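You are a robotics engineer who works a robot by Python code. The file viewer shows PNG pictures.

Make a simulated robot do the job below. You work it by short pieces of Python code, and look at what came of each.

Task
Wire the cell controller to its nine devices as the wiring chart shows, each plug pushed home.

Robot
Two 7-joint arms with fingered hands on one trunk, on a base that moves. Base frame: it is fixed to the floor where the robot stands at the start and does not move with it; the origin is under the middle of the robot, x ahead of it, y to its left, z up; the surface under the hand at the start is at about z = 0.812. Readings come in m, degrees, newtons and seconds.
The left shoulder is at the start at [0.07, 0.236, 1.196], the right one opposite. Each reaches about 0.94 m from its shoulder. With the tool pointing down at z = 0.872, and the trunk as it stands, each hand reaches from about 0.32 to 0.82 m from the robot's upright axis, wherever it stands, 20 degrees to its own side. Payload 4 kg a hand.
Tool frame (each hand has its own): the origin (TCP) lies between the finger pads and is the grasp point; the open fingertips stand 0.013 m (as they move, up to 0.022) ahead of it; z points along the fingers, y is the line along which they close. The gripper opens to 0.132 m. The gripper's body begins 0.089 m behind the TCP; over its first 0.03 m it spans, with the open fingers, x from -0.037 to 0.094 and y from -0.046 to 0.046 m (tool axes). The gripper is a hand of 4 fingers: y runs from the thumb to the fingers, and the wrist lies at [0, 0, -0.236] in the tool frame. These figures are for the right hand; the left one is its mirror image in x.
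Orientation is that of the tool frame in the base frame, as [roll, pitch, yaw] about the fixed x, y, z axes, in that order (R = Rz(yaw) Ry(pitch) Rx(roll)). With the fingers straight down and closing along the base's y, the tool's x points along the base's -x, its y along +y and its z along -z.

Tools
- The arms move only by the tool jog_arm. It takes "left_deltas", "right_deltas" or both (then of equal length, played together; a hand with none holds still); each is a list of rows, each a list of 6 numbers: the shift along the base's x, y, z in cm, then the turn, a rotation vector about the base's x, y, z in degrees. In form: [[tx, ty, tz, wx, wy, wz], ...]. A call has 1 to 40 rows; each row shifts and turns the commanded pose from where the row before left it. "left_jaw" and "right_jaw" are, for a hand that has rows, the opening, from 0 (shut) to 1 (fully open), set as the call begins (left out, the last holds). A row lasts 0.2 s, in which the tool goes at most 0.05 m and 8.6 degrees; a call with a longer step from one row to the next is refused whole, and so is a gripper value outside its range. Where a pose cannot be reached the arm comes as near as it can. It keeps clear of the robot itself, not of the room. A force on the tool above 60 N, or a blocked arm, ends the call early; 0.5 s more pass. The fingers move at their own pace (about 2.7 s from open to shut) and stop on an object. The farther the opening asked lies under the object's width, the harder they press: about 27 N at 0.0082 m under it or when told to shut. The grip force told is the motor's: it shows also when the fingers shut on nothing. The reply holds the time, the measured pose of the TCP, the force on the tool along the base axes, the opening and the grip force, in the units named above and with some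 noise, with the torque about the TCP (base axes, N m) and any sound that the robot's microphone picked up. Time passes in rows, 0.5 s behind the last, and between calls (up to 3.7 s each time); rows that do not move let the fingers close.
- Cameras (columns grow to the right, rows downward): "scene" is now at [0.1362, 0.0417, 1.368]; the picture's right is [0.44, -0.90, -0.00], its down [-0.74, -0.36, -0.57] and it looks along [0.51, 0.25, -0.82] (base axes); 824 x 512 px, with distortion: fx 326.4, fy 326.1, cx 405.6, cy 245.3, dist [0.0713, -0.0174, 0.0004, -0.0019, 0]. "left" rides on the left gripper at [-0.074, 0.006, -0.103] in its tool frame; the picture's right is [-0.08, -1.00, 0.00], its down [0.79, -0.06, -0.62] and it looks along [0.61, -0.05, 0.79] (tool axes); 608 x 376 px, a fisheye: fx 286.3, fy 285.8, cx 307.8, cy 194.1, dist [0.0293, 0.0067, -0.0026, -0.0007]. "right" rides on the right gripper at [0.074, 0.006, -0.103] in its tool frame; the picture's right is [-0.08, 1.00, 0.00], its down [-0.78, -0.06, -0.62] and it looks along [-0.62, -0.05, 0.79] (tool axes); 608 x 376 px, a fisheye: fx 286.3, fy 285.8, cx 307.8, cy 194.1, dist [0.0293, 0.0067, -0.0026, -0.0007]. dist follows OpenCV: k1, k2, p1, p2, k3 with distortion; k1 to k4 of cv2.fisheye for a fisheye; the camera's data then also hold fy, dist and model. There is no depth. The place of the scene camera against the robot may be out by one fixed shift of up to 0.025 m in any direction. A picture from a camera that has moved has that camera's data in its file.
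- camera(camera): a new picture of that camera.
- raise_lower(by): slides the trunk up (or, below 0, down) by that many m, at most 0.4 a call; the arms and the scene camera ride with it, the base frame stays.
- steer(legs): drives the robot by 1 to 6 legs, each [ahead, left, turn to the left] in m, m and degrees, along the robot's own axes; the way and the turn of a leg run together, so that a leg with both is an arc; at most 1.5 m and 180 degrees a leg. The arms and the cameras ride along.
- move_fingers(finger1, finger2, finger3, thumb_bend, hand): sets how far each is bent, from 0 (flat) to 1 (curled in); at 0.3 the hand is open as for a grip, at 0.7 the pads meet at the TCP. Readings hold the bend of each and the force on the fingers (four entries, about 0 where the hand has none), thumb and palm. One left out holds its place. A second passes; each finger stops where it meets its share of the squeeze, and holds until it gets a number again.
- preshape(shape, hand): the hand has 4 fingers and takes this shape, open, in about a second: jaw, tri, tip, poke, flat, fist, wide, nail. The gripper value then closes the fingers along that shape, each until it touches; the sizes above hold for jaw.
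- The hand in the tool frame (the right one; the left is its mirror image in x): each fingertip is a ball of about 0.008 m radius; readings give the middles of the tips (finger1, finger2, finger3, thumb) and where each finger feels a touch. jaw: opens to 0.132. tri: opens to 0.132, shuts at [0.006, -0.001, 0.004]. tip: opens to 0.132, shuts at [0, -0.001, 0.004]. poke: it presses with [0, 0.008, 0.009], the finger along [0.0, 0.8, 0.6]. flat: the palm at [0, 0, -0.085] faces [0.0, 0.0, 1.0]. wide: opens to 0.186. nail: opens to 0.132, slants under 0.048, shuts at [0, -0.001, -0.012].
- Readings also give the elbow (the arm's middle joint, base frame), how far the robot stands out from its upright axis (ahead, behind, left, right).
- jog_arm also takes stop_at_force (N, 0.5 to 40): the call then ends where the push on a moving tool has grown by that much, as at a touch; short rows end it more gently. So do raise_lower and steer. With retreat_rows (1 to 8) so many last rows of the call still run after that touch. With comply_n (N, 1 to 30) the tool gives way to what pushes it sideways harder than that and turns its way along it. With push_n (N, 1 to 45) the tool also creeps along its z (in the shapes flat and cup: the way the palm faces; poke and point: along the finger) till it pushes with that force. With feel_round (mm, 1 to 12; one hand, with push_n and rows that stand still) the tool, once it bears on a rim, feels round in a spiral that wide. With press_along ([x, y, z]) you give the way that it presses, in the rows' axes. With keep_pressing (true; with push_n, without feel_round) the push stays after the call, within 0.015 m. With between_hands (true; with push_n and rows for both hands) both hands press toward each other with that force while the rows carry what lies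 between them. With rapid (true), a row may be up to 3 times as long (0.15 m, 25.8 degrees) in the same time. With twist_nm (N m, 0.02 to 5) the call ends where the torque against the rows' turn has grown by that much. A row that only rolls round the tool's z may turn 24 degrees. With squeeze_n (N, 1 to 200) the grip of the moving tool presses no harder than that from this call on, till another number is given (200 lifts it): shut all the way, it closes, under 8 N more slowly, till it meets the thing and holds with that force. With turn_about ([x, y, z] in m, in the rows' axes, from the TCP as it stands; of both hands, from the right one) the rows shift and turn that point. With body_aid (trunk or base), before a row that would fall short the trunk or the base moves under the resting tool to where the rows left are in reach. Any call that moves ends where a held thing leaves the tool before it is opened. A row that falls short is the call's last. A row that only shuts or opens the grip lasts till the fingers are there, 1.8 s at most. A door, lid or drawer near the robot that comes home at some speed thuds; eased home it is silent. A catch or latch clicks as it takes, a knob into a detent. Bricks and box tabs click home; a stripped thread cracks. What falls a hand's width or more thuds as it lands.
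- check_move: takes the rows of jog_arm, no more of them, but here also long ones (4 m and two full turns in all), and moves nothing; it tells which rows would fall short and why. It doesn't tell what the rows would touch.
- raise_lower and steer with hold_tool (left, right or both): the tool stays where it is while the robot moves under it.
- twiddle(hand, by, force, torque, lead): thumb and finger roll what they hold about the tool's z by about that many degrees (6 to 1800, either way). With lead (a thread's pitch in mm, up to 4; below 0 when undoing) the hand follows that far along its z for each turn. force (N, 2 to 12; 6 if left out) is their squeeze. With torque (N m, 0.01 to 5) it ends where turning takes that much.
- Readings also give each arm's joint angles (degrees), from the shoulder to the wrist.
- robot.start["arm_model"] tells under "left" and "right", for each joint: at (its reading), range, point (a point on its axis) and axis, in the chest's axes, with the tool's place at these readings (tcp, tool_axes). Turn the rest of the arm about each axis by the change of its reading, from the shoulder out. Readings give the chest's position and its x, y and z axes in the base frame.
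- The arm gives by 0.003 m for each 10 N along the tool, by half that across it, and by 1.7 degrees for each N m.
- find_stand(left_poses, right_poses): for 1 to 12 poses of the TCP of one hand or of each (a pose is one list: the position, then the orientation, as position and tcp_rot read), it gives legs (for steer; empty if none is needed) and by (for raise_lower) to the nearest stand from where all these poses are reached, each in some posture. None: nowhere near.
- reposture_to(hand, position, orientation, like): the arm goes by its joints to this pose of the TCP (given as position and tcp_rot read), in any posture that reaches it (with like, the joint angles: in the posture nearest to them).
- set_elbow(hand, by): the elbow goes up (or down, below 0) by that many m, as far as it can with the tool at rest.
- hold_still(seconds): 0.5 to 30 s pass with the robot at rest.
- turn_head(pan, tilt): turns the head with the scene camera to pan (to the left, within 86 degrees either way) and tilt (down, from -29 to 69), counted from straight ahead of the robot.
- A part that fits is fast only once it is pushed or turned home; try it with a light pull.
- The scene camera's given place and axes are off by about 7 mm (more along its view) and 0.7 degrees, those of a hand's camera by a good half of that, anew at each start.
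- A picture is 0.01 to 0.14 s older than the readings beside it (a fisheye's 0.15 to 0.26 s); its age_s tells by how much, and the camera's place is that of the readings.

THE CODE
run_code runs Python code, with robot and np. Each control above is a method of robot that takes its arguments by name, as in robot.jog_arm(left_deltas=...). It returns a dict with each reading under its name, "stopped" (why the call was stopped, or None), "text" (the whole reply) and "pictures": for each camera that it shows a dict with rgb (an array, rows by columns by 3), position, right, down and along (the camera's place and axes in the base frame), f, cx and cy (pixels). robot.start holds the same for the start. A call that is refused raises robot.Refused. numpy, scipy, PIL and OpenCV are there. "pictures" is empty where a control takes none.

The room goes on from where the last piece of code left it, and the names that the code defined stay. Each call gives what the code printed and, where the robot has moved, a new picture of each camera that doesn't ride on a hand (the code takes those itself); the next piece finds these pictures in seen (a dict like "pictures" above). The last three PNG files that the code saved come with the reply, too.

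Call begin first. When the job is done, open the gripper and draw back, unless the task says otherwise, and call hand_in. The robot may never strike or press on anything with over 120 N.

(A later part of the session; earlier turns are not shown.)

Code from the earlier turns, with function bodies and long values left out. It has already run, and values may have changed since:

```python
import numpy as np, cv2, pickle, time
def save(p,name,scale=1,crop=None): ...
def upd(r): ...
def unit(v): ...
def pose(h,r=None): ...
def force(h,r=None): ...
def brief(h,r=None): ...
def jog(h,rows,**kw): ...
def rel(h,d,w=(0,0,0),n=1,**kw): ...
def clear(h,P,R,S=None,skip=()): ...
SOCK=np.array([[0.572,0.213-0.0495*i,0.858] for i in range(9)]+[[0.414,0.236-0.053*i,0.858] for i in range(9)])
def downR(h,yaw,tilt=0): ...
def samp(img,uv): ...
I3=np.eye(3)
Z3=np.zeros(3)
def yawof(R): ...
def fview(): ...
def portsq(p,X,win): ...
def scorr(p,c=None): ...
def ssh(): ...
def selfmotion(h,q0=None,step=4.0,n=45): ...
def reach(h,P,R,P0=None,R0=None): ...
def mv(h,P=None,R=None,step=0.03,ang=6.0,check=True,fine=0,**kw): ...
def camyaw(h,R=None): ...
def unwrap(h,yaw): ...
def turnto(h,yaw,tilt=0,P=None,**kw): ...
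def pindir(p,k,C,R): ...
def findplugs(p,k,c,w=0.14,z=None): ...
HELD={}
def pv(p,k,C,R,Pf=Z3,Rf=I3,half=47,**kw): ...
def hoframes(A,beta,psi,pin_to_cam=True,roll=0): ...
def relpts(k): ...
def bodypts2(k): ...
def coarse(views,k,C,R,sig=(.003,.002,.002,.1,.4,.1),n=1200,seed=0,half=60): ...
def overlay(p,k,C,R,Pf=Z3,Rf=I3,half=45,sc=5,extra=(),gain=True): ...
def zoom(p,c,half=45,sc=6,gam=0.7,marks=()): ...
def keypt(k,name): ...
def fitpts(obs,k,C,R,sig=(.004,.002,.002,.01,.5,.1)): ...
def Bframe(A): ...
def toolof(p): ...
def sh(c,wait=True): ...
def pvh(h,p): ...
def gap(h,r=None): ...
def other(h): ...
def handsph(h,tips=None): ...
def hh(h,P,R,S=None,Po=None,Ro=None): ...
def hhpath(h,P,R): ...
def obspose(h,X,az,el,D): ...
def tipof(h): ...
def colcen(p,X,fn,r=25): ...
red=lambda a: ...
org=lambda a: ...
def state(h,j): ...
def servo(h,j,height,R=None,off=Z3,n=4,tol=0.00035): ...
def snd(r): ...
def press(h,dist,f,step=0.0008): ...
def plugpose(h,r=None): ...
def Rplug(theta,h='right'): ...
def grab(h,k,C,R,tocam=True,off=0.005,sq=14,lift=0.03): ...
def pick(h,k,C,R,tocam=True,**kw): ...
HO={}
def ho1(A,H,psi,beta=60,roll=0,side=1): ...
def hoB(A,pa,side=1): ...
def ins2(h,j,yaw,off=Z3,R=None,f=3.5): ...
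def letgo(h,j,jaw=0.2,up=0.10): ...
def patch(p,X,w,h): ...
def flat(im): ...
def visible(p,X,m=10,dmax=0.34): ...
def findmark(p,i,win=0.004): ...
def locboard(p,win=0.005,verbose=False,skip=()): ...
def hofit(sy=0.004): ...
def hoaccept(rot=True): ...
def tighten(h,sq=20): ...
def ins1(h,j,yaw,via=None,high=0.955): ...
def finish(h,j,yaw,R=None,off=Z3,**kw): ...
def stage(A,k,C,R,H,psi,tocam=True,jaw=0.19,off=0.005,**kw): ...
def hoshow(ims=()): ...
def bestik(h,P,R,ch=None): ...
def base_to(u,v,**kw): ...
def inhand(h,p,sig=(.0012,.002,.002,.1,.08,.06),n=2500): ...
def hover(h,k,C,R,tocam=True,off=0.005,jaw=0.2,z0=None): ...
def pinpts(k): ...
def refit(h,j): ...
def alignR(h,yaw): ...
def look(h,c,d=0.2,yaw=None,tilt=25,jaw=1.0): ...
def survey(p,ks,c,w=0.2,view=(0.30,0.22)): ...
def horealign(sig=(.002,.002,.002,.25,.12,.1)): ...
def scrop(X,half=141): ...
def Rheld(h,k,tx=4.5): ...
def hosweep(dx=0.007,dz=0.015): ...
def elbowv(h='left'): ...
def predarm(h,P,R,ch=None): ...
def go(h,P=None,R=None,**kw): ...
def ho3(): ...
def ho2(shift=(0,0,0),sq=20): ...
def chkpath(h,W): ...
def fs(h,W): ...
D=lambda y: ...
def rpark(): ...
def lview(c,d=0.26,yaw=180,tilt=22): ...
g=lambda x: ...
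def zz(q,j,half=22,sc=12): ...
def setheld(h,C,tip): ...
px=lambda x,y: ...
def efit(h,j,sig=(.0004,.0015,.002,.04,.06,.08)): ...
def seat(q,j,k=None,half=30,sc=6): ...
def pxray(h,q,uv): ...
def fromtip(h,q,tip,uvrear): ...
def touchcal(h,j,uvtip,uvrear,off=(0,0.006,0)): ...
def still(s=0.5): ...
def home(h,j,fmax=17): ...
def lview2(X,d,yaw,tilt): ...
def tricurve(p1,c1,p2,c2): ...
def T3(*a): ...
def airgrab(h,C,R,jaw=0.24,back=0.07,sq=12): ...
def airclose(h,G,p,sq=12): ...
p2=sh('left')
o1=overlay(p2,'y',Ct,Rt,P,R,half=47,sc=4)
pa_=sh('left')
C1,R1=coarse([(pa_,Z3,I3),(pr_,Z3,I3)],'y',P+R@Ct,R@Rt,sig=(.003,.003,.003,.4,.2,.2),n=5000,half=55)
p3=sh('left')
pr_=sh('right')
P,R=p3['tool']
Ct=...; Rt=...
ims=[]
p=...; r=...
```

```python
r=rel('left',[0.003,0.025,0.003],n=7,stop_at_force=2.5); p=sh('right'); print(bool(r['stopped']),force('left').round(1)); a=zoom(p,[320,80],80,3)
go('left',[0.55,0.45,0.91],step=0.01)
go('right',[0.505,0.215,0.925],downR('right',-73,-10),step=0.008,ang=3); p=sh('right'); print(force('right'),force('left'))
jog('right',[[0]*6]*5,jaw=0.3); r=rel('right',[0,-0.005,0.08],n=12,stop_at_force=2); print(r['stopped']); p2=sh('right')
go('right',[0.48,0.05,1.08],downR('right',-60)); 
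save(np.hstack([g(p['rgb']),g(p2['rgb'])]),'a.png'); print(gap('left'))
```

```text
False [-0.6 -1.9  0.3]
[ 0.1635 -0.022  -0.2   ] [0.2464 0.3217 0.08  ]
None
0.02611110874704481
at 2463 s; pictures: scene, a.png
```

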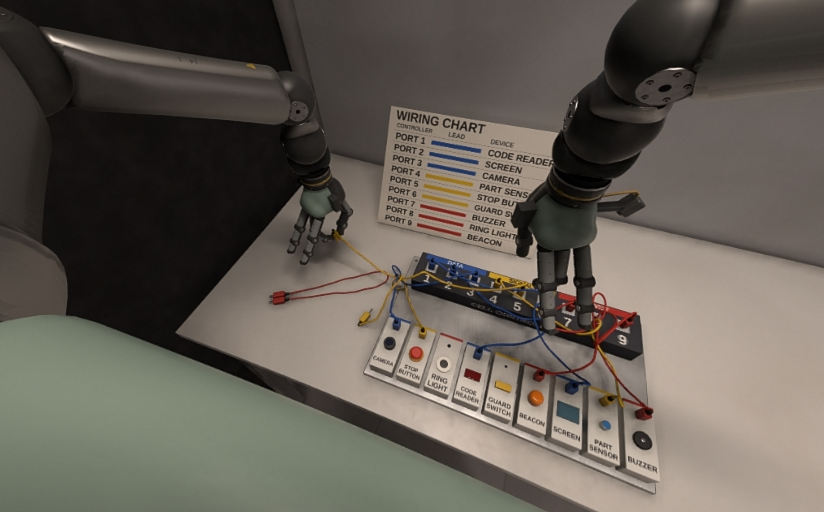

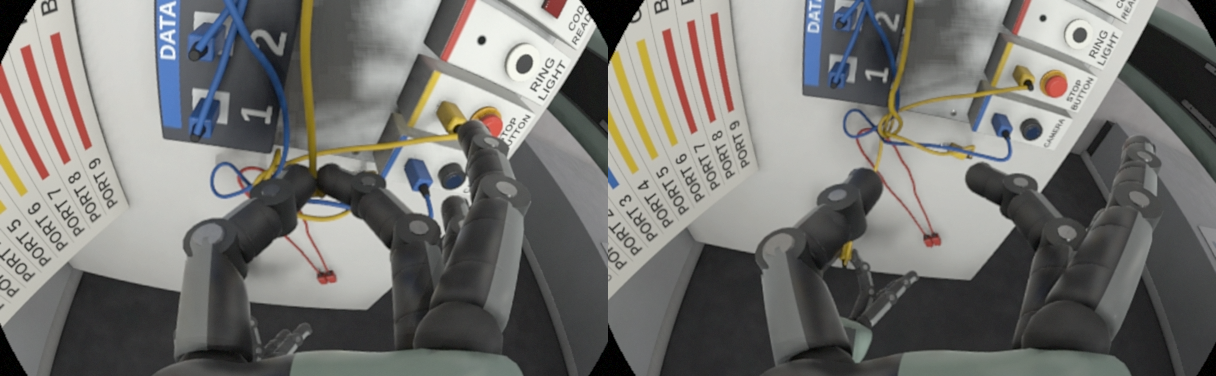

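```python
go('right',[0.48,-0.12,1.10])
go('left',[0.53,0.36,0.98],downR('left',120),step=0.012,ang=4); base_to(0.02,0.02); print(force('left'),pose('left')[0])
turnto('left',180,0,[0.48,0.17,0.99],step=0.012,ang=4); print(force('left')); brief('left')
P,R=pose('left'); Xp=P+R@HELD['left'][1]
for az,el,Dd in ((-90,10,0.26),(-60,10,0.24),(-45,15,0.22),(-120,10,0.26),(-30,15,0.22)):
    Po,Ro=obspose('right',Xp,az,el,Dd); print(az,el,Po.round(3),round(hhpath('right',Po,Ro),3),clear('right',Po,Ro)[:2],reach('right',Po,Ro)[0])
```

```text
base [0.021 0.019 1.314] [0.0057, 0.0248, 21.8] None []
[0.4077 0.4835 0.    ] [0.5187 0.2694 0.9797]
[-0.8163 -0.4285  0.    ]
L t 2474.6 p [0.4798 0.1695 0.9885] z [-0.  0. -1.] y [ 0. -1. -0.] F [-0.8 -0.4  0. ] w 0.0993 g 17.7 q [106, 33, -113, 115, -72, 6, 80] stop: None
-90 10 [0.475 0.037 1.   ] 0.014 (0.1038, 'dplugs') True
-60 10 [0.533 0.069 0.996] -0.002 (0.089, 'cplugs') True
-45 15 [0.542 0.101 1.001] 0.0 (0.093, 'cplugs') True
-120 10 [0.41  0.058 1.   ] 0.014 (0.1037, 'dplugs') True
-30 15 [0.558 0.119 1.001] 0.014 (0.0781, 'chart4') True
at 2475 s; pictures: scene
```

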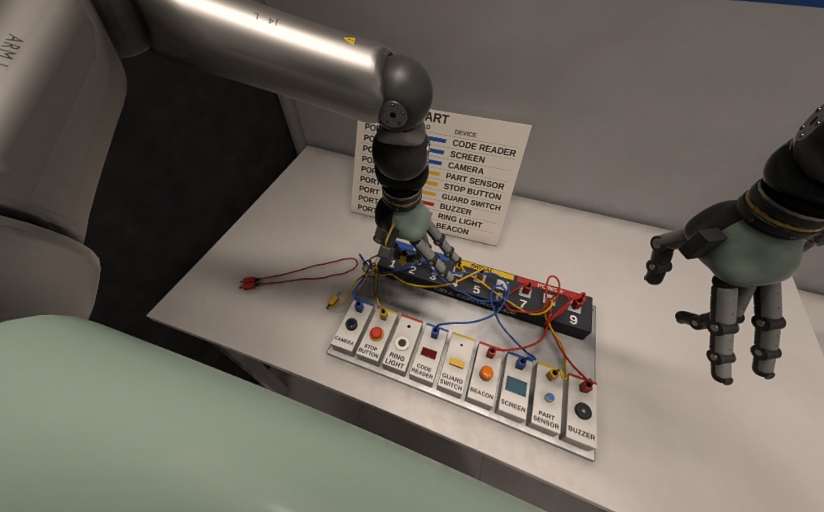

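```python
Po,Ro=obspose('right',Xp-[0,0,0.01],-90,8,0.29); print(hhpath('right',Po,Ro)); go('right',Po,Ro,jaw=1.0); jog('right',[[0]*6]*3)
pr_=sh('right'); pl_=sh('left'); P,R=pl_['tool']; k,Ct,Rt=HELD['left']
C1,R1=coarse([(pl_,P,R),(pr_,P,R)],'y',Ct,Rt,sig=(.0015,.0015,.002,.1,.1,.1),n=4000); print(C1,R1[:,0],C1+R1@keypt('y','tip'))
save(np.hstack([zoom(pl_,[314,170],36,5),overlay(pl_,'y',C1,R1,P,R,half=36,sc=5),zoom(pr_,P+R@(C1+R1[:,0]*0.004),30,6,marks=[P+R@np.array(t) for t in pl_['r']['left_fingertips']]),overlay(pr_,'y',C1,R1,P,R,half=30,sc=6)]),'a.png')
```

```text
0.04485926732136865
[0.0039 0.0003 0.0112] [-0.1256 -0.1284  0.9837] [ 0.0005 -0.0031  0.0375]
at 2479 s; pictures: scene, a.png
```

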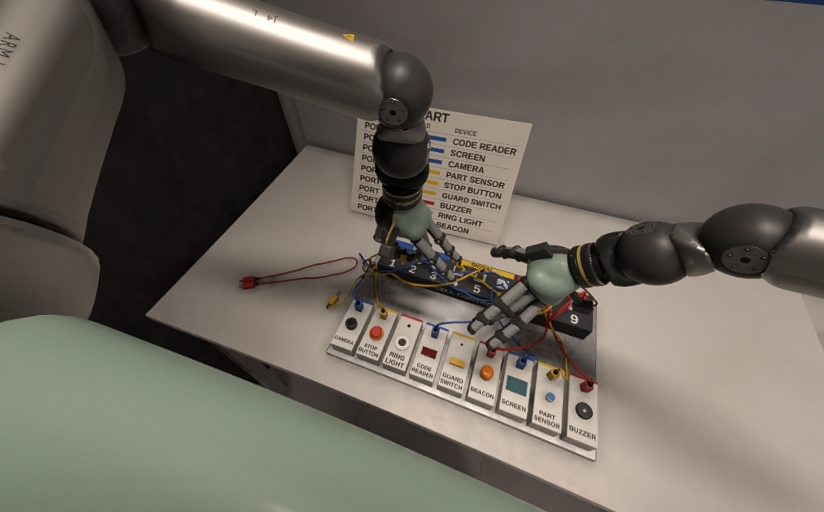

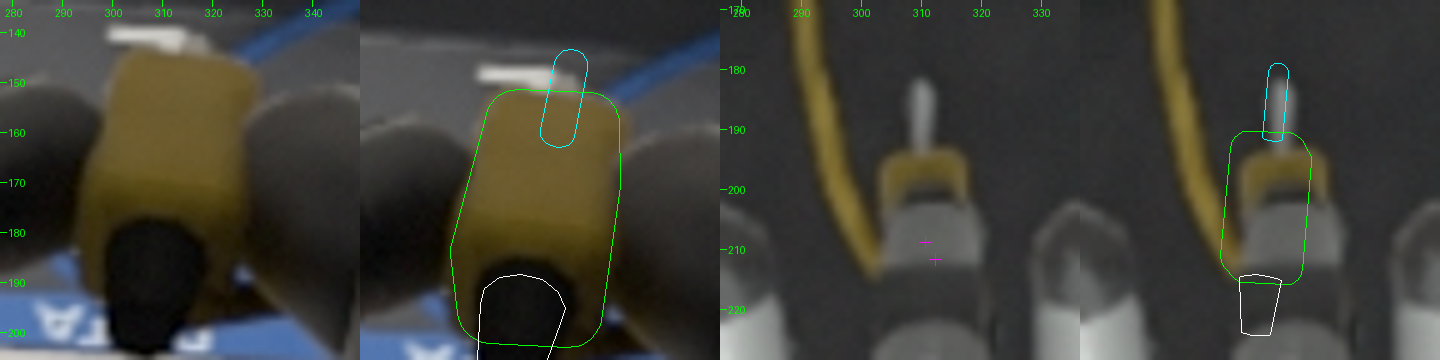

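```python
obs=[(pr_,P,R,'tip',[310,181.7]),(pr_,P,R,'front',[310.4,193.5]),(pl_,P,R,'tip',[316.5,142.3]),(pl_,P,R,'rear',[308.7,184])]
C1,R1=fitpts(obs,'y',np.array([0,0,0.007]),Rheld('left','y',7),sig=(.003,.002,.003,.15,.15,.01)); print(C1,R1[:,0],C1+R1@keypt('y','tip'))
HELD['left']=['y',C1,R1]; o=[overlay(pl_,'y',C1,R1,P,R,half=47,sc=4),overlay(pr_,'y',C1,R1,P,R,half=47,sc=4)]
go('right',[0.48,-0.15,1.08],downR('right',-70),jaw=0.25); go('right',[0.48,-0.25,1.10])
def ins1b(h,j,yaw,high=0.95):
    R=alignR(h,yaw); P=SOCK[j]+[0,0,0.012]-R@tipof(h); assert hhpath(h,[P[0],P[1],high],R)>0.01
    go(h,None,R,ang=3); d=np.array([P[0],P[1],high])-pose(h)[0]; r=rel(h,d,n=min(40,int(np.linalg.norm(d)/0.006)+1),stop_at_force=3)
    if r['stopped']: raise RuntimeError('lead tight? %s'%force(h))
    r=rel(h,P-pose(h)[0],n=10,stop_at_force=3)
    if r['stopped']: print('stopped on the way down',force(h).round(1),r[h+'_finger forces'])
    q,js,e=state(h,j); print('F',force(h).round(1),(e*1000).round(1),js); return q
q=ins1b('left',13,180); save(np.hstack([pv(q,*HELD['left'],*q['tool'],extra=[SOCK[13]])]+o),'a.png',0.9)
```

```text
res [-1.2  0.3 -0.9  1.1  0.4 -1.  -0.2 -0.2]
[0.0014 0.0006 0.0077] [ 0.007  -0.1167  0.9931] [ 0.0016 -0.0025  0.0343]
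F [0.1 0.5 0.2] [ 1.8 -1.2 13.7] 6
at 2495 s; pictures: scene, a.png
```

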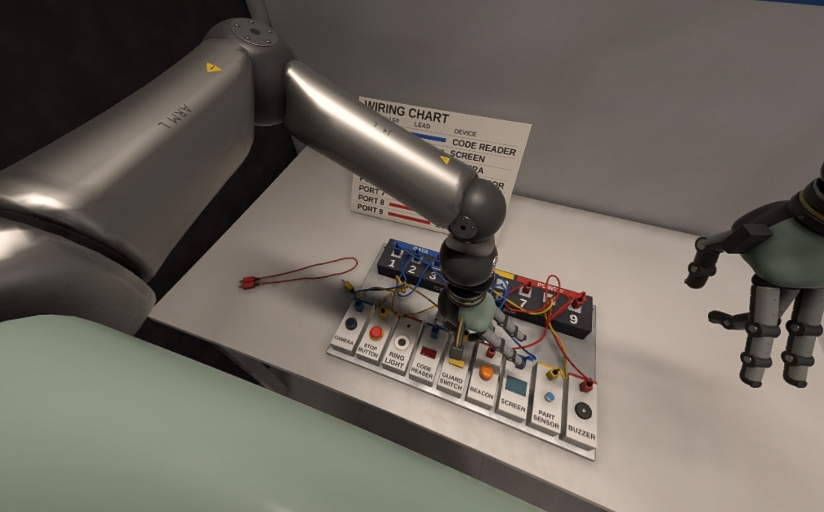

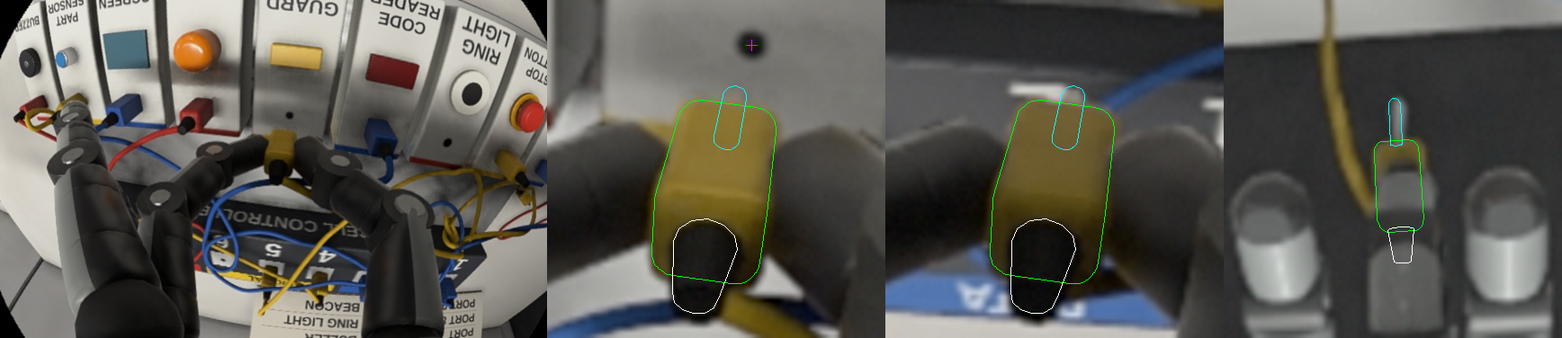

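```python
setheld('left',HELD['left'][1],tipof('left')+[-0.0004,-0.0001,-0.0003])
finish('left',13,180,jaw=0.19); brief('left')
```

```text
servo [ 1.51 -0.95 14.15] 0.6 7
 servo [-0.38  0.39  2.63] 0.7 5
 servo [0.32 0.37 3.02] 0.0 5
 servo [-0.03 -0.31  2.96] 0.0 5
 press 8.4 mm F [-0.5 -1.1  3.1]  []
 tip [-0.4 -0.1 -4.1] [ 0.3 -0.3  2.6] 5
   [-1.1  0.1 -6.5] [ 0.3 -0.9  6.3] []
   [-0.6 -0.2 -9.1] [-0.3 -0.7  6.5] []
   [ -0.1  -0.3 -10.5] [-0.3 -0.3 10.1] []
   [ -0.4  -0.1 -12.5] [-0.1 -0.  13.5] []
   [ -0.2  -0.2 -15.4] [ 0.3 -0.5 13.2] ['heard: snap']
released [] None
L t 2518.2 p [0.4087 0.0236 0.9675] z [-0.   -0.12 -0.99] y [ 0.   -0.99  0.12] F [ 0.4 -0.2  0. ] w 0.0245 g 0.0 q [98, 17, -106, 118, -68, -1, 100] stop: None
at 2518 s; pictures: scene, a.png
```

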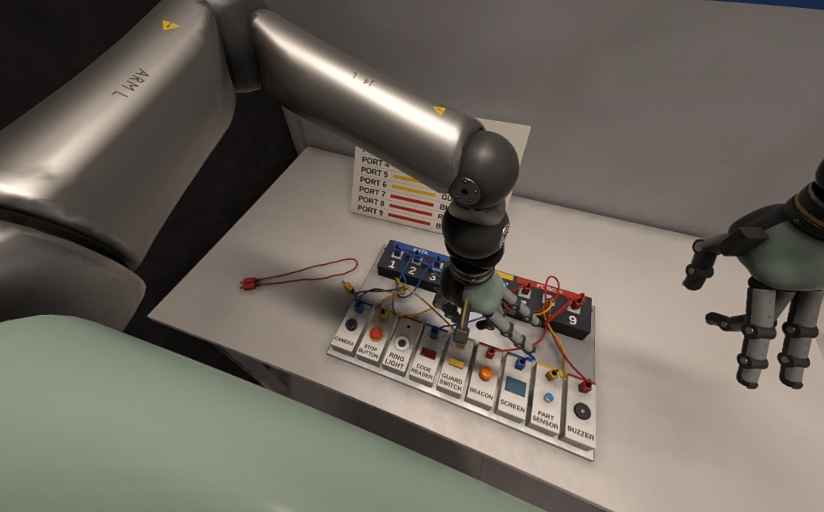

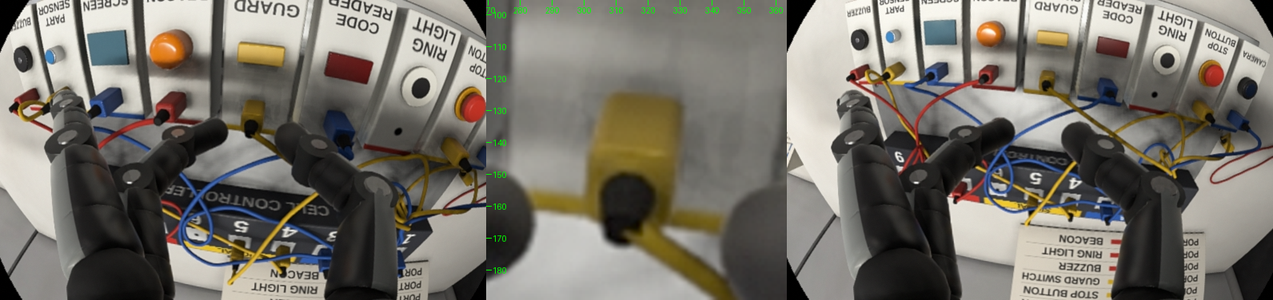

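```python
go('left',[0.45,0.15,1.03]); go('left',[0.46,0.30,1.02],downR('left',150))
pA=lview2([0.47,0.27,0.85],0.25,180,15)
pB=lview2([0.47,0.28,0.84],0.23,85,-15)
save(g(pA['rgb']),'a.png',2.0); save(g(pB['rgb']),'b.png',2.0)
```

```text
elbow 0.48 [0.417 0.264 0.961]
elbow 0.563 [0.472 0.365 0.898]
at 2531 s; pictures: scene, a.png, b.png
```

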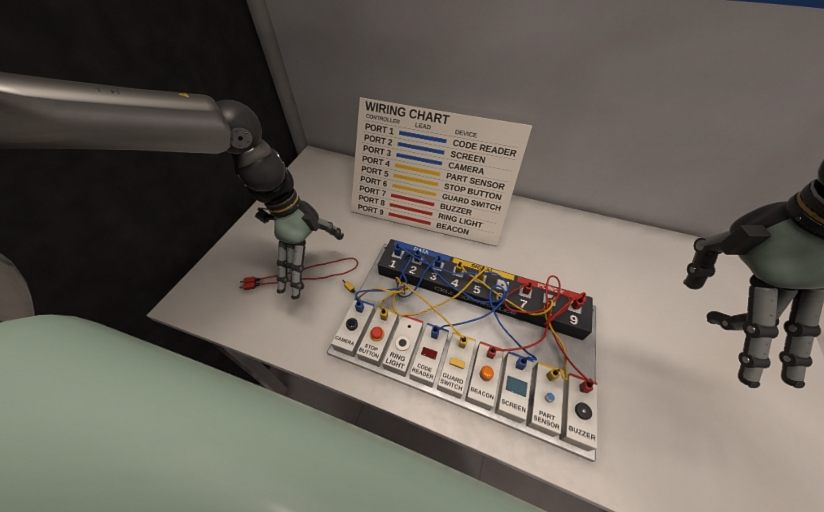

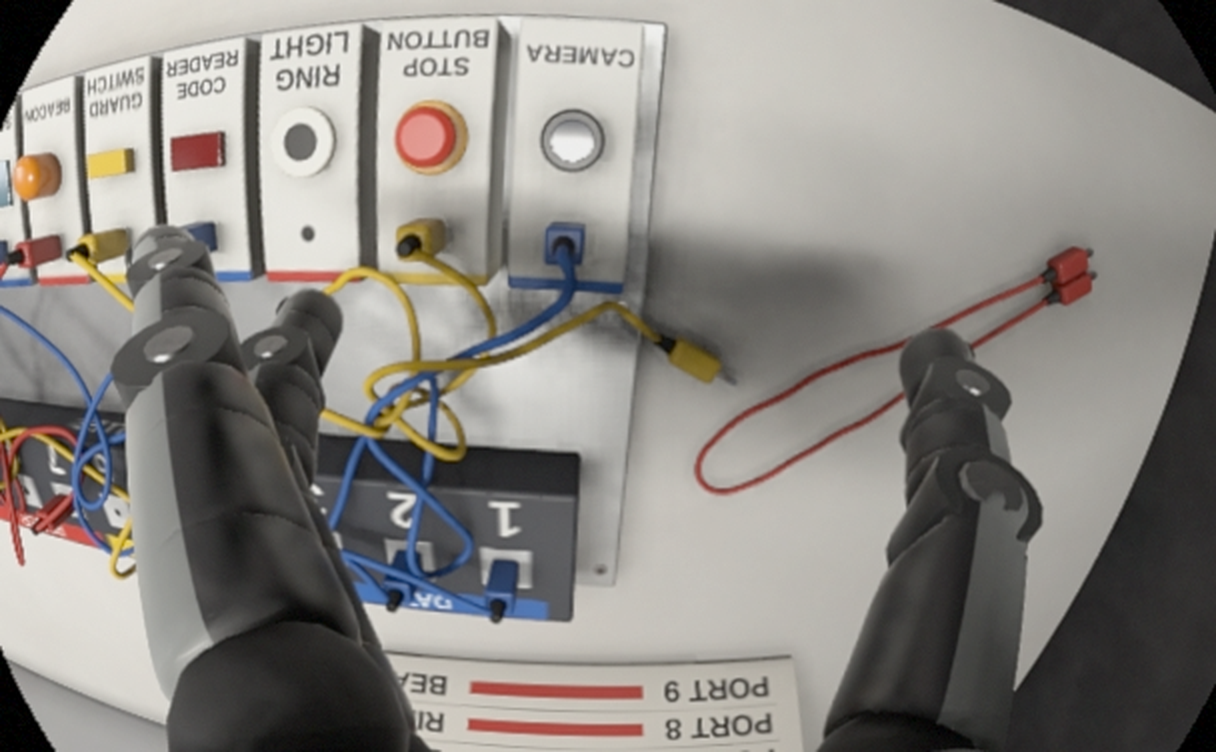

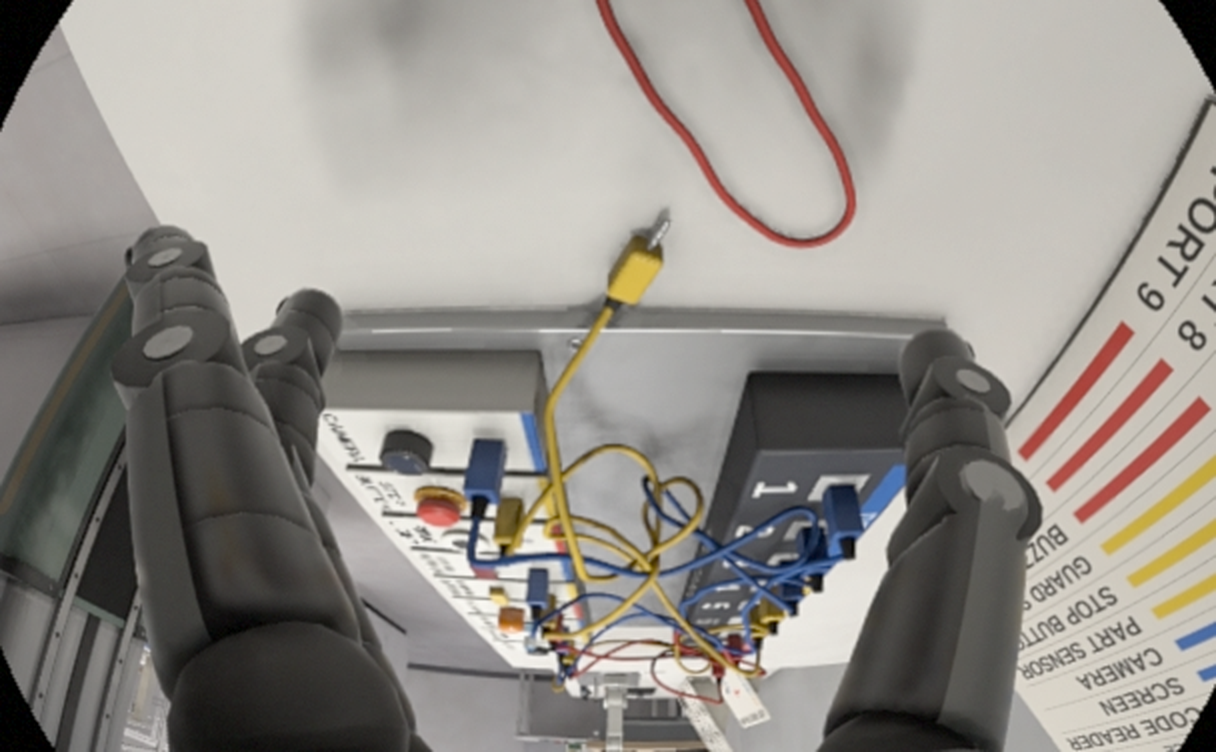

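```python
Yt=T3((pA,[367.5,191]),(pB,[333.5,105])); Ye=T3((pA,[330,171]),(pB,[304.5,154.5]))
d=unit(Yt-Ye); yv=unit(np.cross([0,0,1],d)); R0=np.array([d,yv,np.cross(d,yv)]).T
CY,RY=coarse([(pA,Z3,I3),(pB,Z3,I3)],'y',Ye+d*0.0222,R0,sig=(.0015,.0015,.001,.2,.06,.06),n=3000,half=45); print(CY,RY[:,0],RY[:,1],yawof(RY))
save(np.hstack([overlay(pA,'y',CY,RY,half=36,sc=6),overlay(pB,'y',CY,RY,half=36,sc=6)]),'a.png')
```

```text
[0.4862 0.3346 0.8037] 0.3
[0.4641 0.2913 0.8127] 0.4
[0.4735 0.3091 0.8089] [ 0.4582  0.8802 -0.1238] [-0.8789  0.4694  0.0851] 62.501810849434044
at 2531 s; pictures: a.png
```

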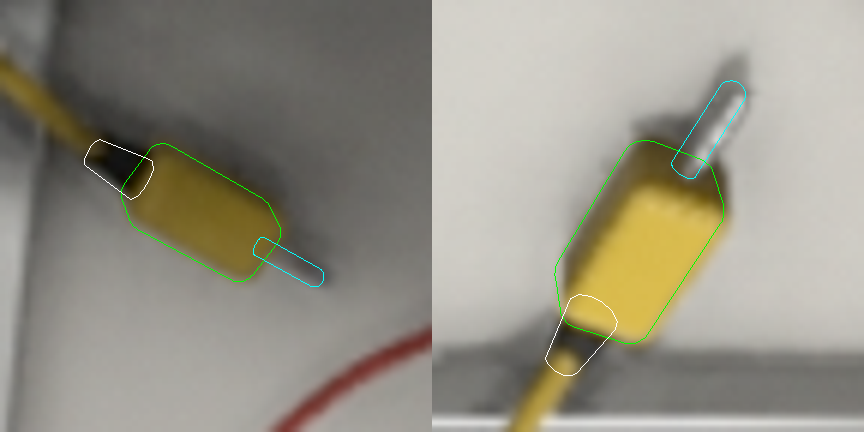

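```python
CY=np.array([0.4739,0.3093,0.8083]); yaw=yawof(RY); Gh=CY+0.005*RY[:,0]
go('left',[0.475,0.34,0.93],downR('left',yaw),jaw=0.18); go('left',[Gh[0],Gh[1],0.85],downR('left',yaw),fine=1,mind=0.004); p1=sh('left')
C,R=coarse([(p1,Z3,I3)],'y',CY,RY,sig=(.003,.003,.0003,.05,.04,.08),n=2000); print(C,R[:,0])
p2=grab('left','y',C-[0,0,0.0008],R,True)
go('right',[0.48,-0.08,1.10],downR('right',-50))
H=np.array([0.535,0.225,1.005])
go('left',[0.49,0.30,0.97],step=0.012)
ho1('left',H,45); hoshow([overlay(p1,'y',C,R,half=47,sc=2),overlay(p2,*HELD['left'],*p2['tool'],half=47,sc=2)])
brief('left'); brief('right'); pb,pa=HO['pb'],HO['pa']; save(np.hstack([g(pb['rgb']),g(pa['rgb'])]),'b.png',1.2)
```

```text
[0.4729 0.309  0.8084] [ 0.4422  0.8888 -0.1203]
touch z 0.8155 xy err [ 0.0006 -0.0015] [0.1, 0.0, 0.0, 0.1, 0.1, 0.1]
grip 0.0254 [0.0, 11.8, 0.0, 0.0, 11.9, 0.1]
in hand [ 0.0025 -0.001   0.0061] [-0.99 -0.03  0.12] [-0.11 -0.14 -0.98] 
A holds [ 0.0027 -0.0012  0.006 ] [-0.99 -0.04  0.14] 
B at [  1.4   0.6 -23.7]
B sees shift [ 0.3  2.3 -1.2] turn [ 6.7 -1.1  2.9]
L t 2562.9 p [0.5354 0.2253 1.0048] z [-0.35 -0.35 -0.87] y [-0.71  0.71 -0.  ] F [ 0.1 -0.1 -0.3] w 0.1046 g 11.6 q [103, 36, -119, 81, -71, 43, -91] stop: None
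R t 2562.9 p [0.5152 0.2044 1.0213] z [ 0.58  0.53 -0.61] y [-0.54 -0.3  -0.78] F [-0.2  0.  -0. ] w 0.0323 g 0.1 q [98, 4, -115, 113, -34, -48, -32] stop: None
at 2563 s; pictures: scene, a.png, b.png
```

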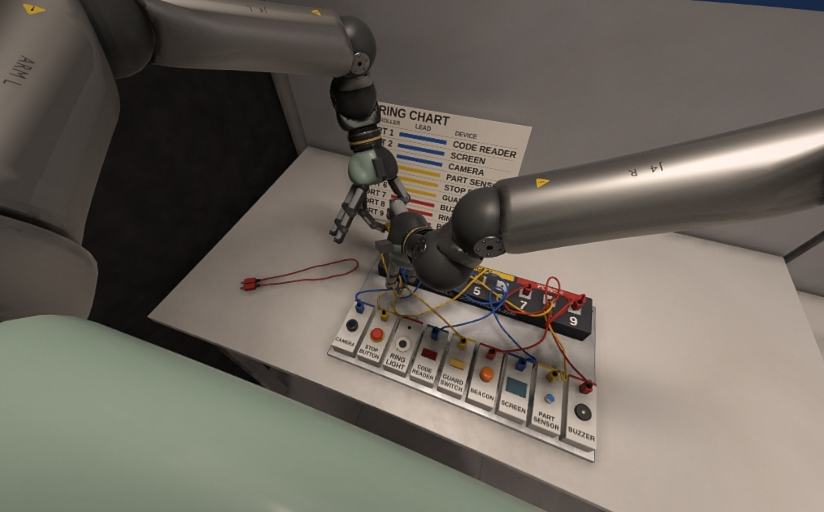

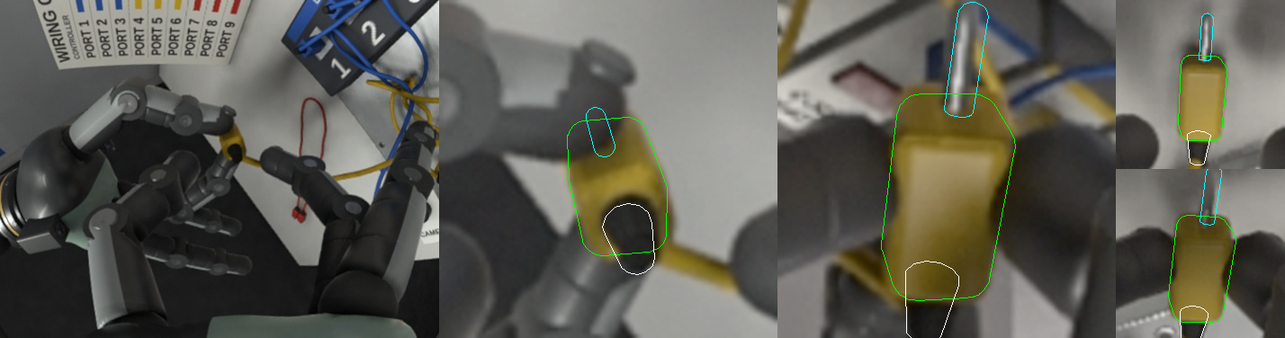

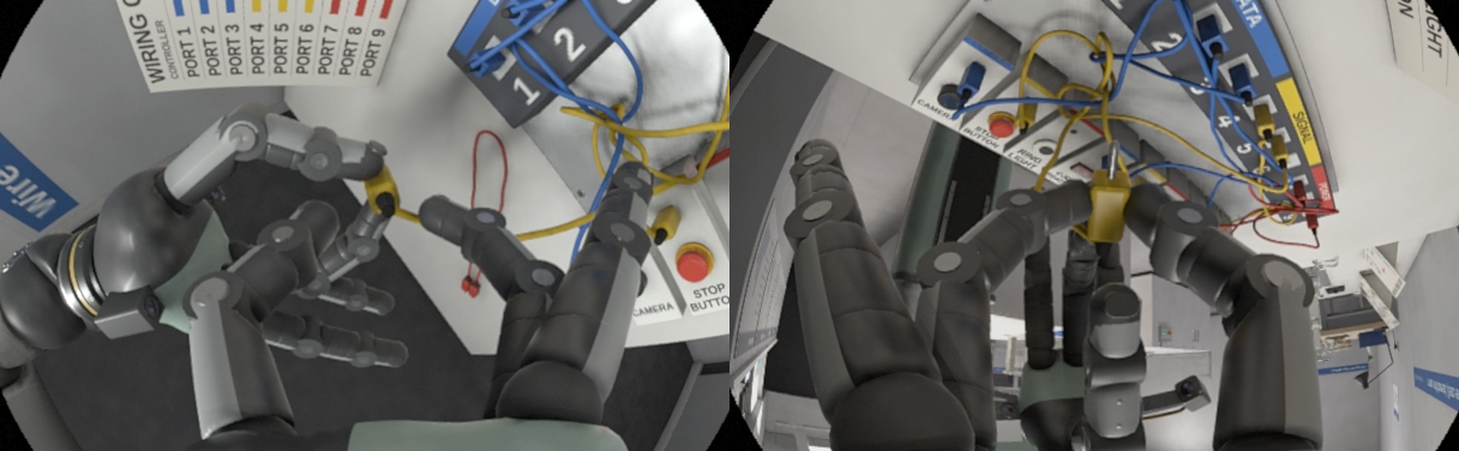

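```python
o=ho2(shift=(0,0.0015,-0.0003))
go('left',[0.54,0.40,1.08],downR('left',90)); 
go('right',[0.53,0.15,1.0],D(0),step=0.012,ang=4); brief('right')
P,R=pose('right'); Xp=P+R@HELD['right'][1]
Po,Ro=obspose('left',Xp-[0,0,0.01],90,10,0.24); print(hhpath('left',Po,Ro)); assert hhpath('left',Po,Ro)>0.02; go('left',Po,Ro,jaw=1.0); jog('left',[[0]*6]*3); print(elbowv())
pr_=sh('right'); pl_=sh('left'); P,R=pr_['tool']; k,Ct,Rt=HELD['right']
save(np.hstack([zoom(pr_,[314,170],45,6),zoom(pl_,P+R@(Ct+Rt[:,0]*0.004),34,8)[:540]]),'a.png')
```

```text
B grip 0.0256 [0.0, 18.4, 0.0, 0.1, 17.5, 0.1] [None, [-0.0012, 0.0086, 0.0037], None, [0.0006, -0.0063, 0.0046]] [-0.   0.   0.1]
B holds [0.0008 0.0002 0.0072] [ 0.032 -0.141  0.99 ] [ 0.12 -0.98 -0.14] 
R t 2584.1 p [0.5304 0.1502 1.0005] z [ 0.  0. -1.] y [-0. -1. -0.] F [ 0.8 -0.5 -0.1] w 0.084 g 18.2 q [112, -15, -123, 75, -56, 30, -86] stop: None
0.05952619973381524
0.5624777494905404
at 2589 s; pictures: scene, a.png
```

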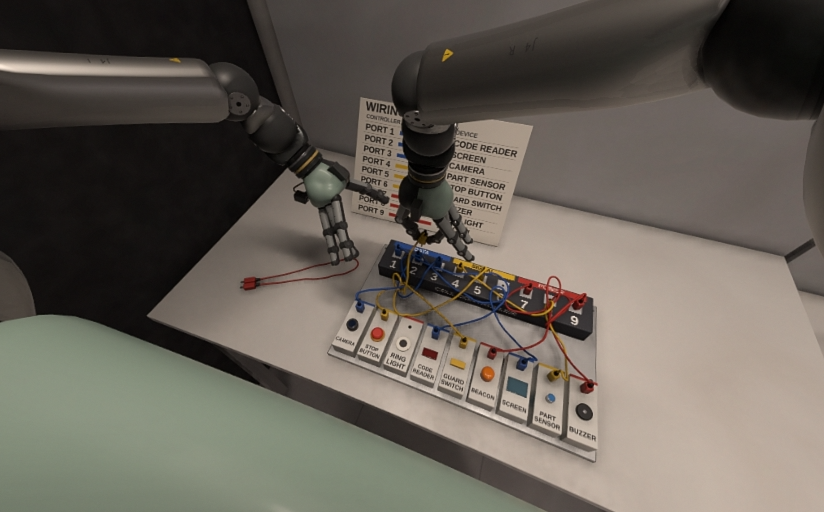

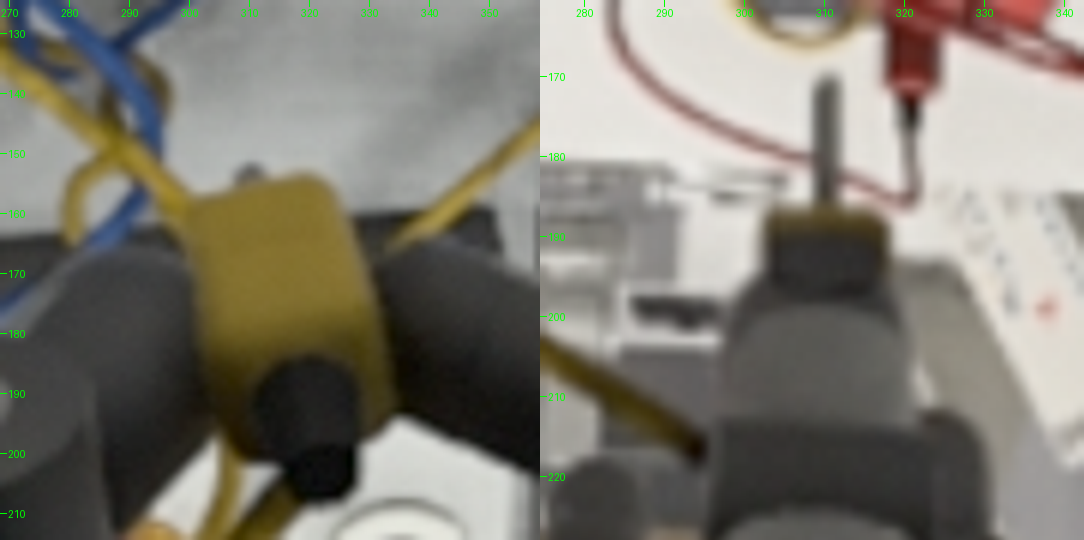

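```python
obs=[(pl_,P,R,'tip',[310.3,169.7]),(pl_,P,R,'front',[310.1,186.3]),(pr_,P,R,'tip',[310.3,153.6]),(pr_,P,R,'rear',[319.3,190.5]),(pr_,P,R,'end',[322.3,203.5])]
C1,R1=fitpts(obs,'y',np.array([0,0,0.007]),Rheld('right','y',7),sig=(.003,.002,.003,.15,.15,.01)); print(C1,R1[:,0],C1+R1@keypt('y','tip'))
HELD['right']=['y',C1,R1]; o=[overlay(pr_,'y',C1,R1,P,R,half=47,sc=4),overlay(pl_,'y',C1,R1,P,R,half=47,sc=4)]
go('left',[0.50,0.36,1.08],downR('left',90),jaw=0.2)
Rr=alignR('right',0); T=SOCK[5]+[0,0,0.05]-Rr@tipof('right'); go('right',None,Rr,ang=3)
d=np.array([T[0],T[1],0.97])-pose('right')[0]; r=rel('right',d,n=32,stop_at_force=3); print(r['stopped'],force('right'))
r=rel('right',T-pose('right')[0],n=8,stop_at_force=3); q,js,e=state('right',5); print(r['stopped'],force('right'),e*1000)
save(np.hstack(o),'a.png'); save(np.hstack([g(q['rgb']),zoom(q,SOCK[5],47,4,marks=[SOCK[5]])]),'b.png',1.4)
```

```text
res [-0.2 -0.1 -0.2  0.2 -0.5 -0.4  0.1  0.5  0.2 -0.4]
[0.0015 0.0005 0.006 ] [-0.0514 -0.1134  0.9922] [ 0.0001 -0.0025  0.0326]
None [-0.1877  1.151   0.9   ]
None [-0.1395  0.1093 -0.21  ] [-1.7729 -1.137  48.9698]
at 2603 s; pictures: scene, a.png, b.png
```

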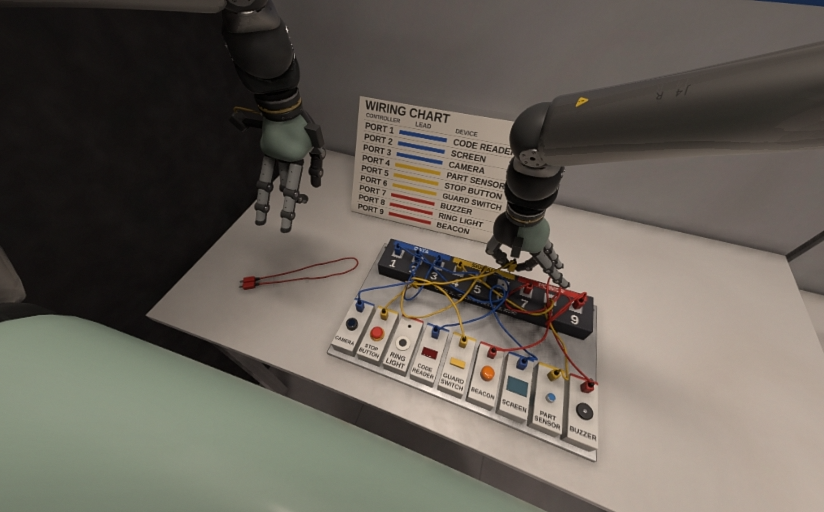

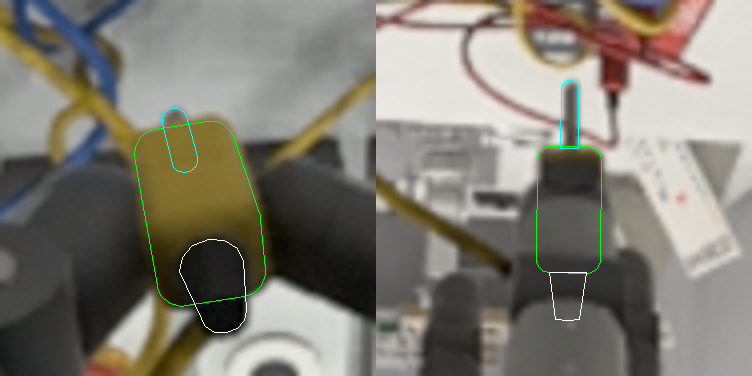

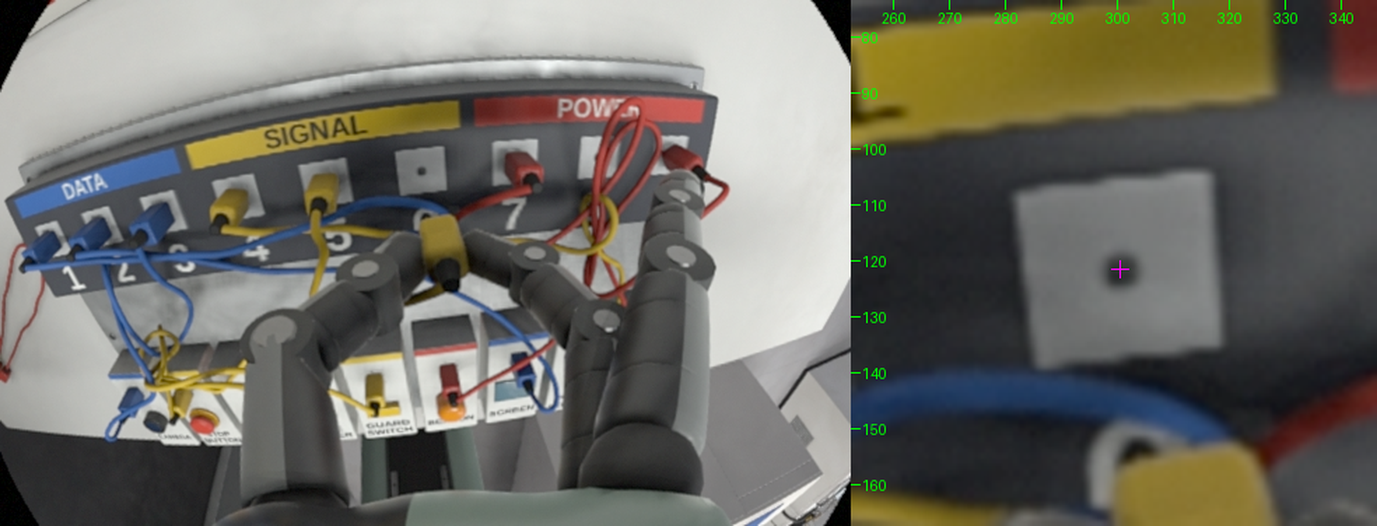

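```python
r=rel('right',[0.03,0.0,0.0],n=8,stop_at_force=3); q2,js,e=state('right',5); print(r['stopped'],force('right'),e*1000)
save(np.hstack([zoom(q,SOCK[5],60,5,marks=[SOCK[5]]),zoom(q2,SOCK[5],60,5,marks=[SOCK[5]])]),'a.png')
```

```text
None [-0.1661  0.4751 -0.25  ] [28.5227 -1.4177 49.1466]
at 2605 s; pictures: scene, a.png
```

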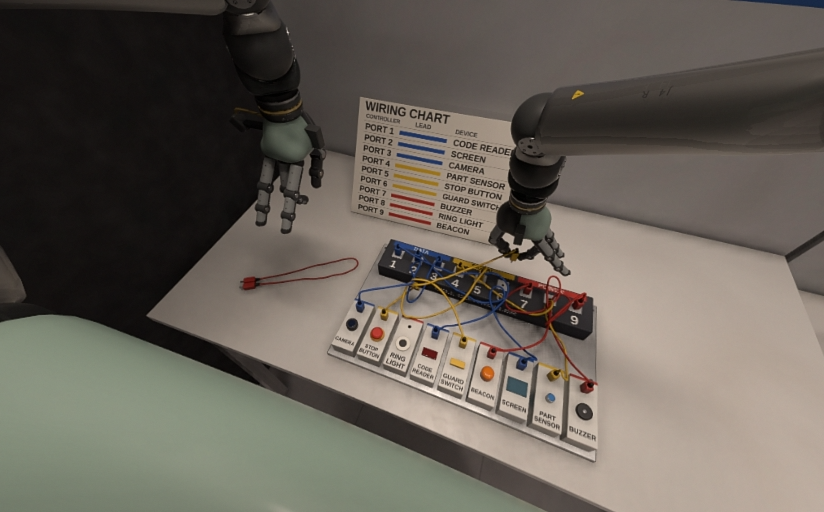

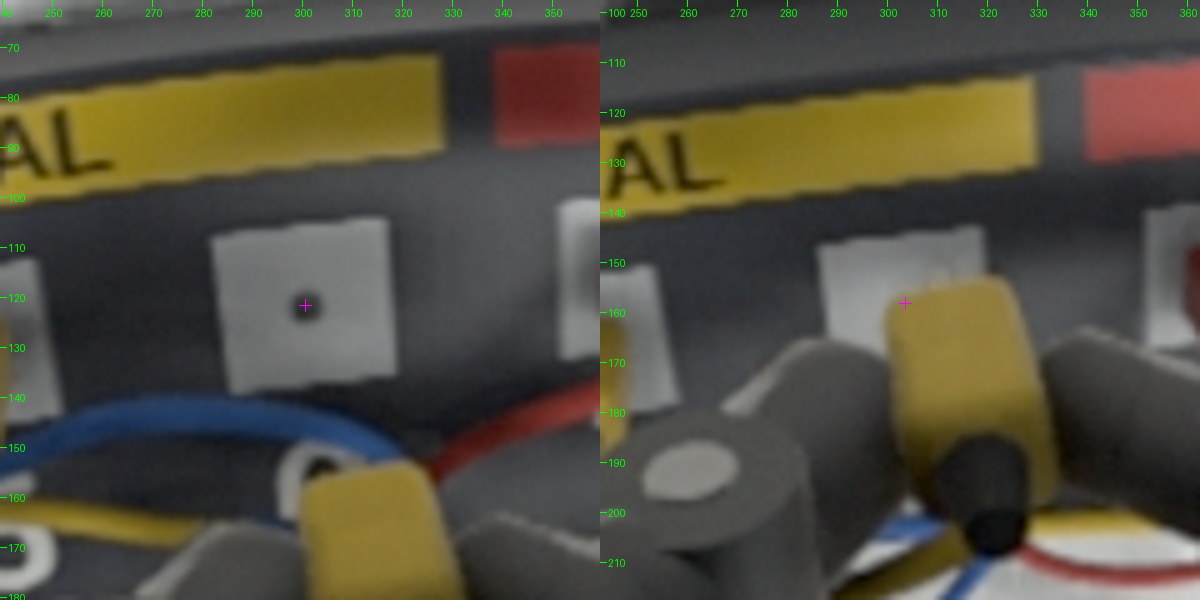

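```python
r=rel('right',[-0.009,0.001,-0.043],n=12,stop_at_force=2.5); print(r['stopped'],r['right_finger forces'])
q1,js,e=state('right',5); print(e*1000,force('right'))
r=rel('right',[-e[0],-e[1],0.006-e[2]],n=10,stop_at_force=2.5); q2,js,e=state('right',5); print(r['stopped'],e*1000,force('right'),js)
save(np.hstack([pv(q1,*HELD['right'],*q1['tool'],extra=[SOCK[5]]),overlay(q2,*HELD['right'],*q2['tool'],half=47,sc=4,extra=[SOCK[5]])]),'a.png')
```

```text
None [0.0, 18.1, 0.0, 0.0, 18.2, 0.0]
[19.8922 -0.4801  6.3274] [-0.2322  0.0386 -0.28  ]
None [-0.0006  0.9827  6.1225] [ 0.1556  0.2287 -0.36  ] 4
at 2611 s; pictures: scene, a.png
```

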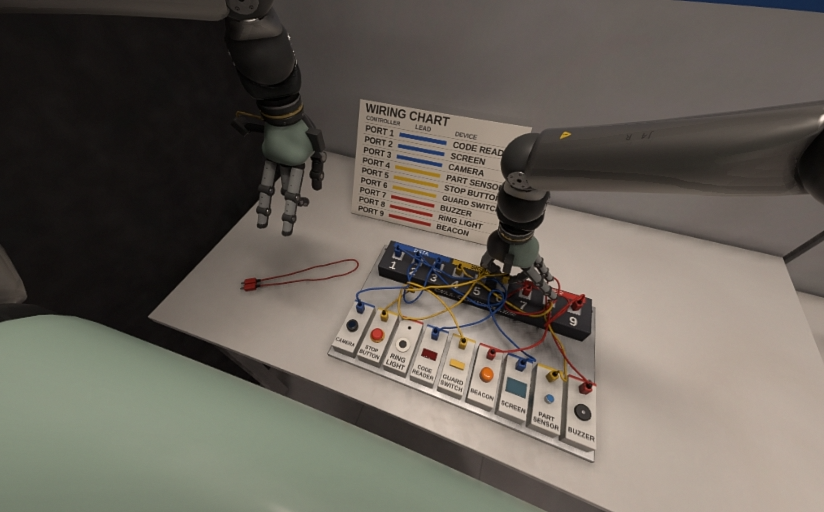

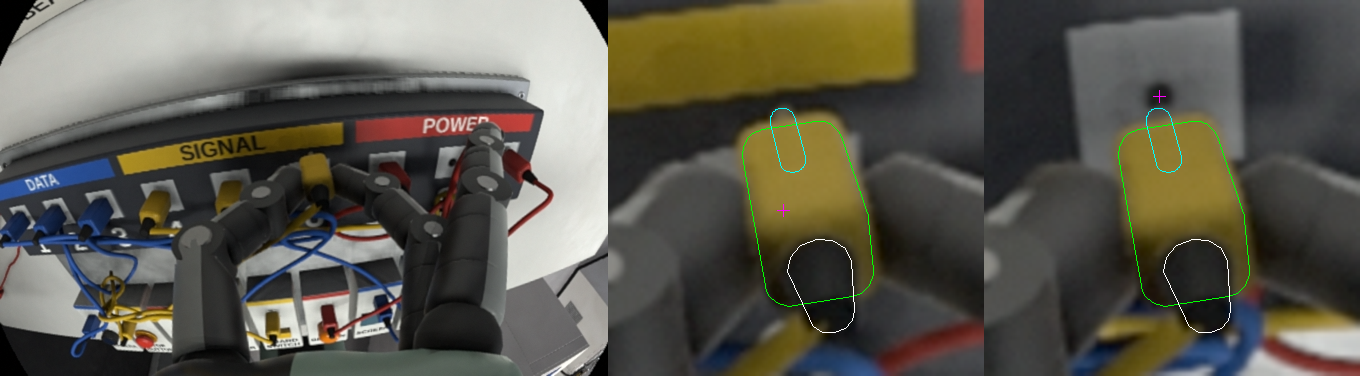

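```python
finish('right',5,0,jaw=0.17); brief('right')
```

```text
servo [-0.03  1.01  6.02] 0.3 4
 servo [ 0.28 -0.31  3.7 ] 0.4 5
 servo [-0.35 -0.26  2.61] 0.0 4
 servo [-0.18  0.35  3.2 ] 0.0 4
 press 4.5 mm F [-1.2 -1.5  2.7] stopped in row 8 (right hand): the force on the tool changed []
 tip [-0.5  1.5 -0.4] [-0.6 -0.7  2.5] 2
  probe [-1.   0.1 -1.3] [-1.5 -1.   3.5]
  probe [-0.4 -0.1 -2.8] [-1.5 -1.2  5.7]
  probe [ 0.2  0.3 -4.1] [-1.3 -1.3  7. ]
   [-0.6 -0.2 -6.4] [-1.6 -1.6  7.1] []
   [ 0.   0.1 -8.7] [-2.4 -1.3 10.3] []
   [-0.5 -0.4 -9.8] [-2.4 -1.1 13.2] []
   [ -0.7  -1.1 -10.2] [-2.  -0.8 17.3] []
R t 2628.1 p [ 0.57   -0.0281  0.8799] z [ 0.05 -0.11 -0.99] y [-0.01 -0.99  0.11] F [-2.  -0.8 17.3] w 0.0859 g 22.5 q [96, 4, -125, 80, -61, 7, -102] stop: None
at 2628 s; pictures: scene, a.png
```

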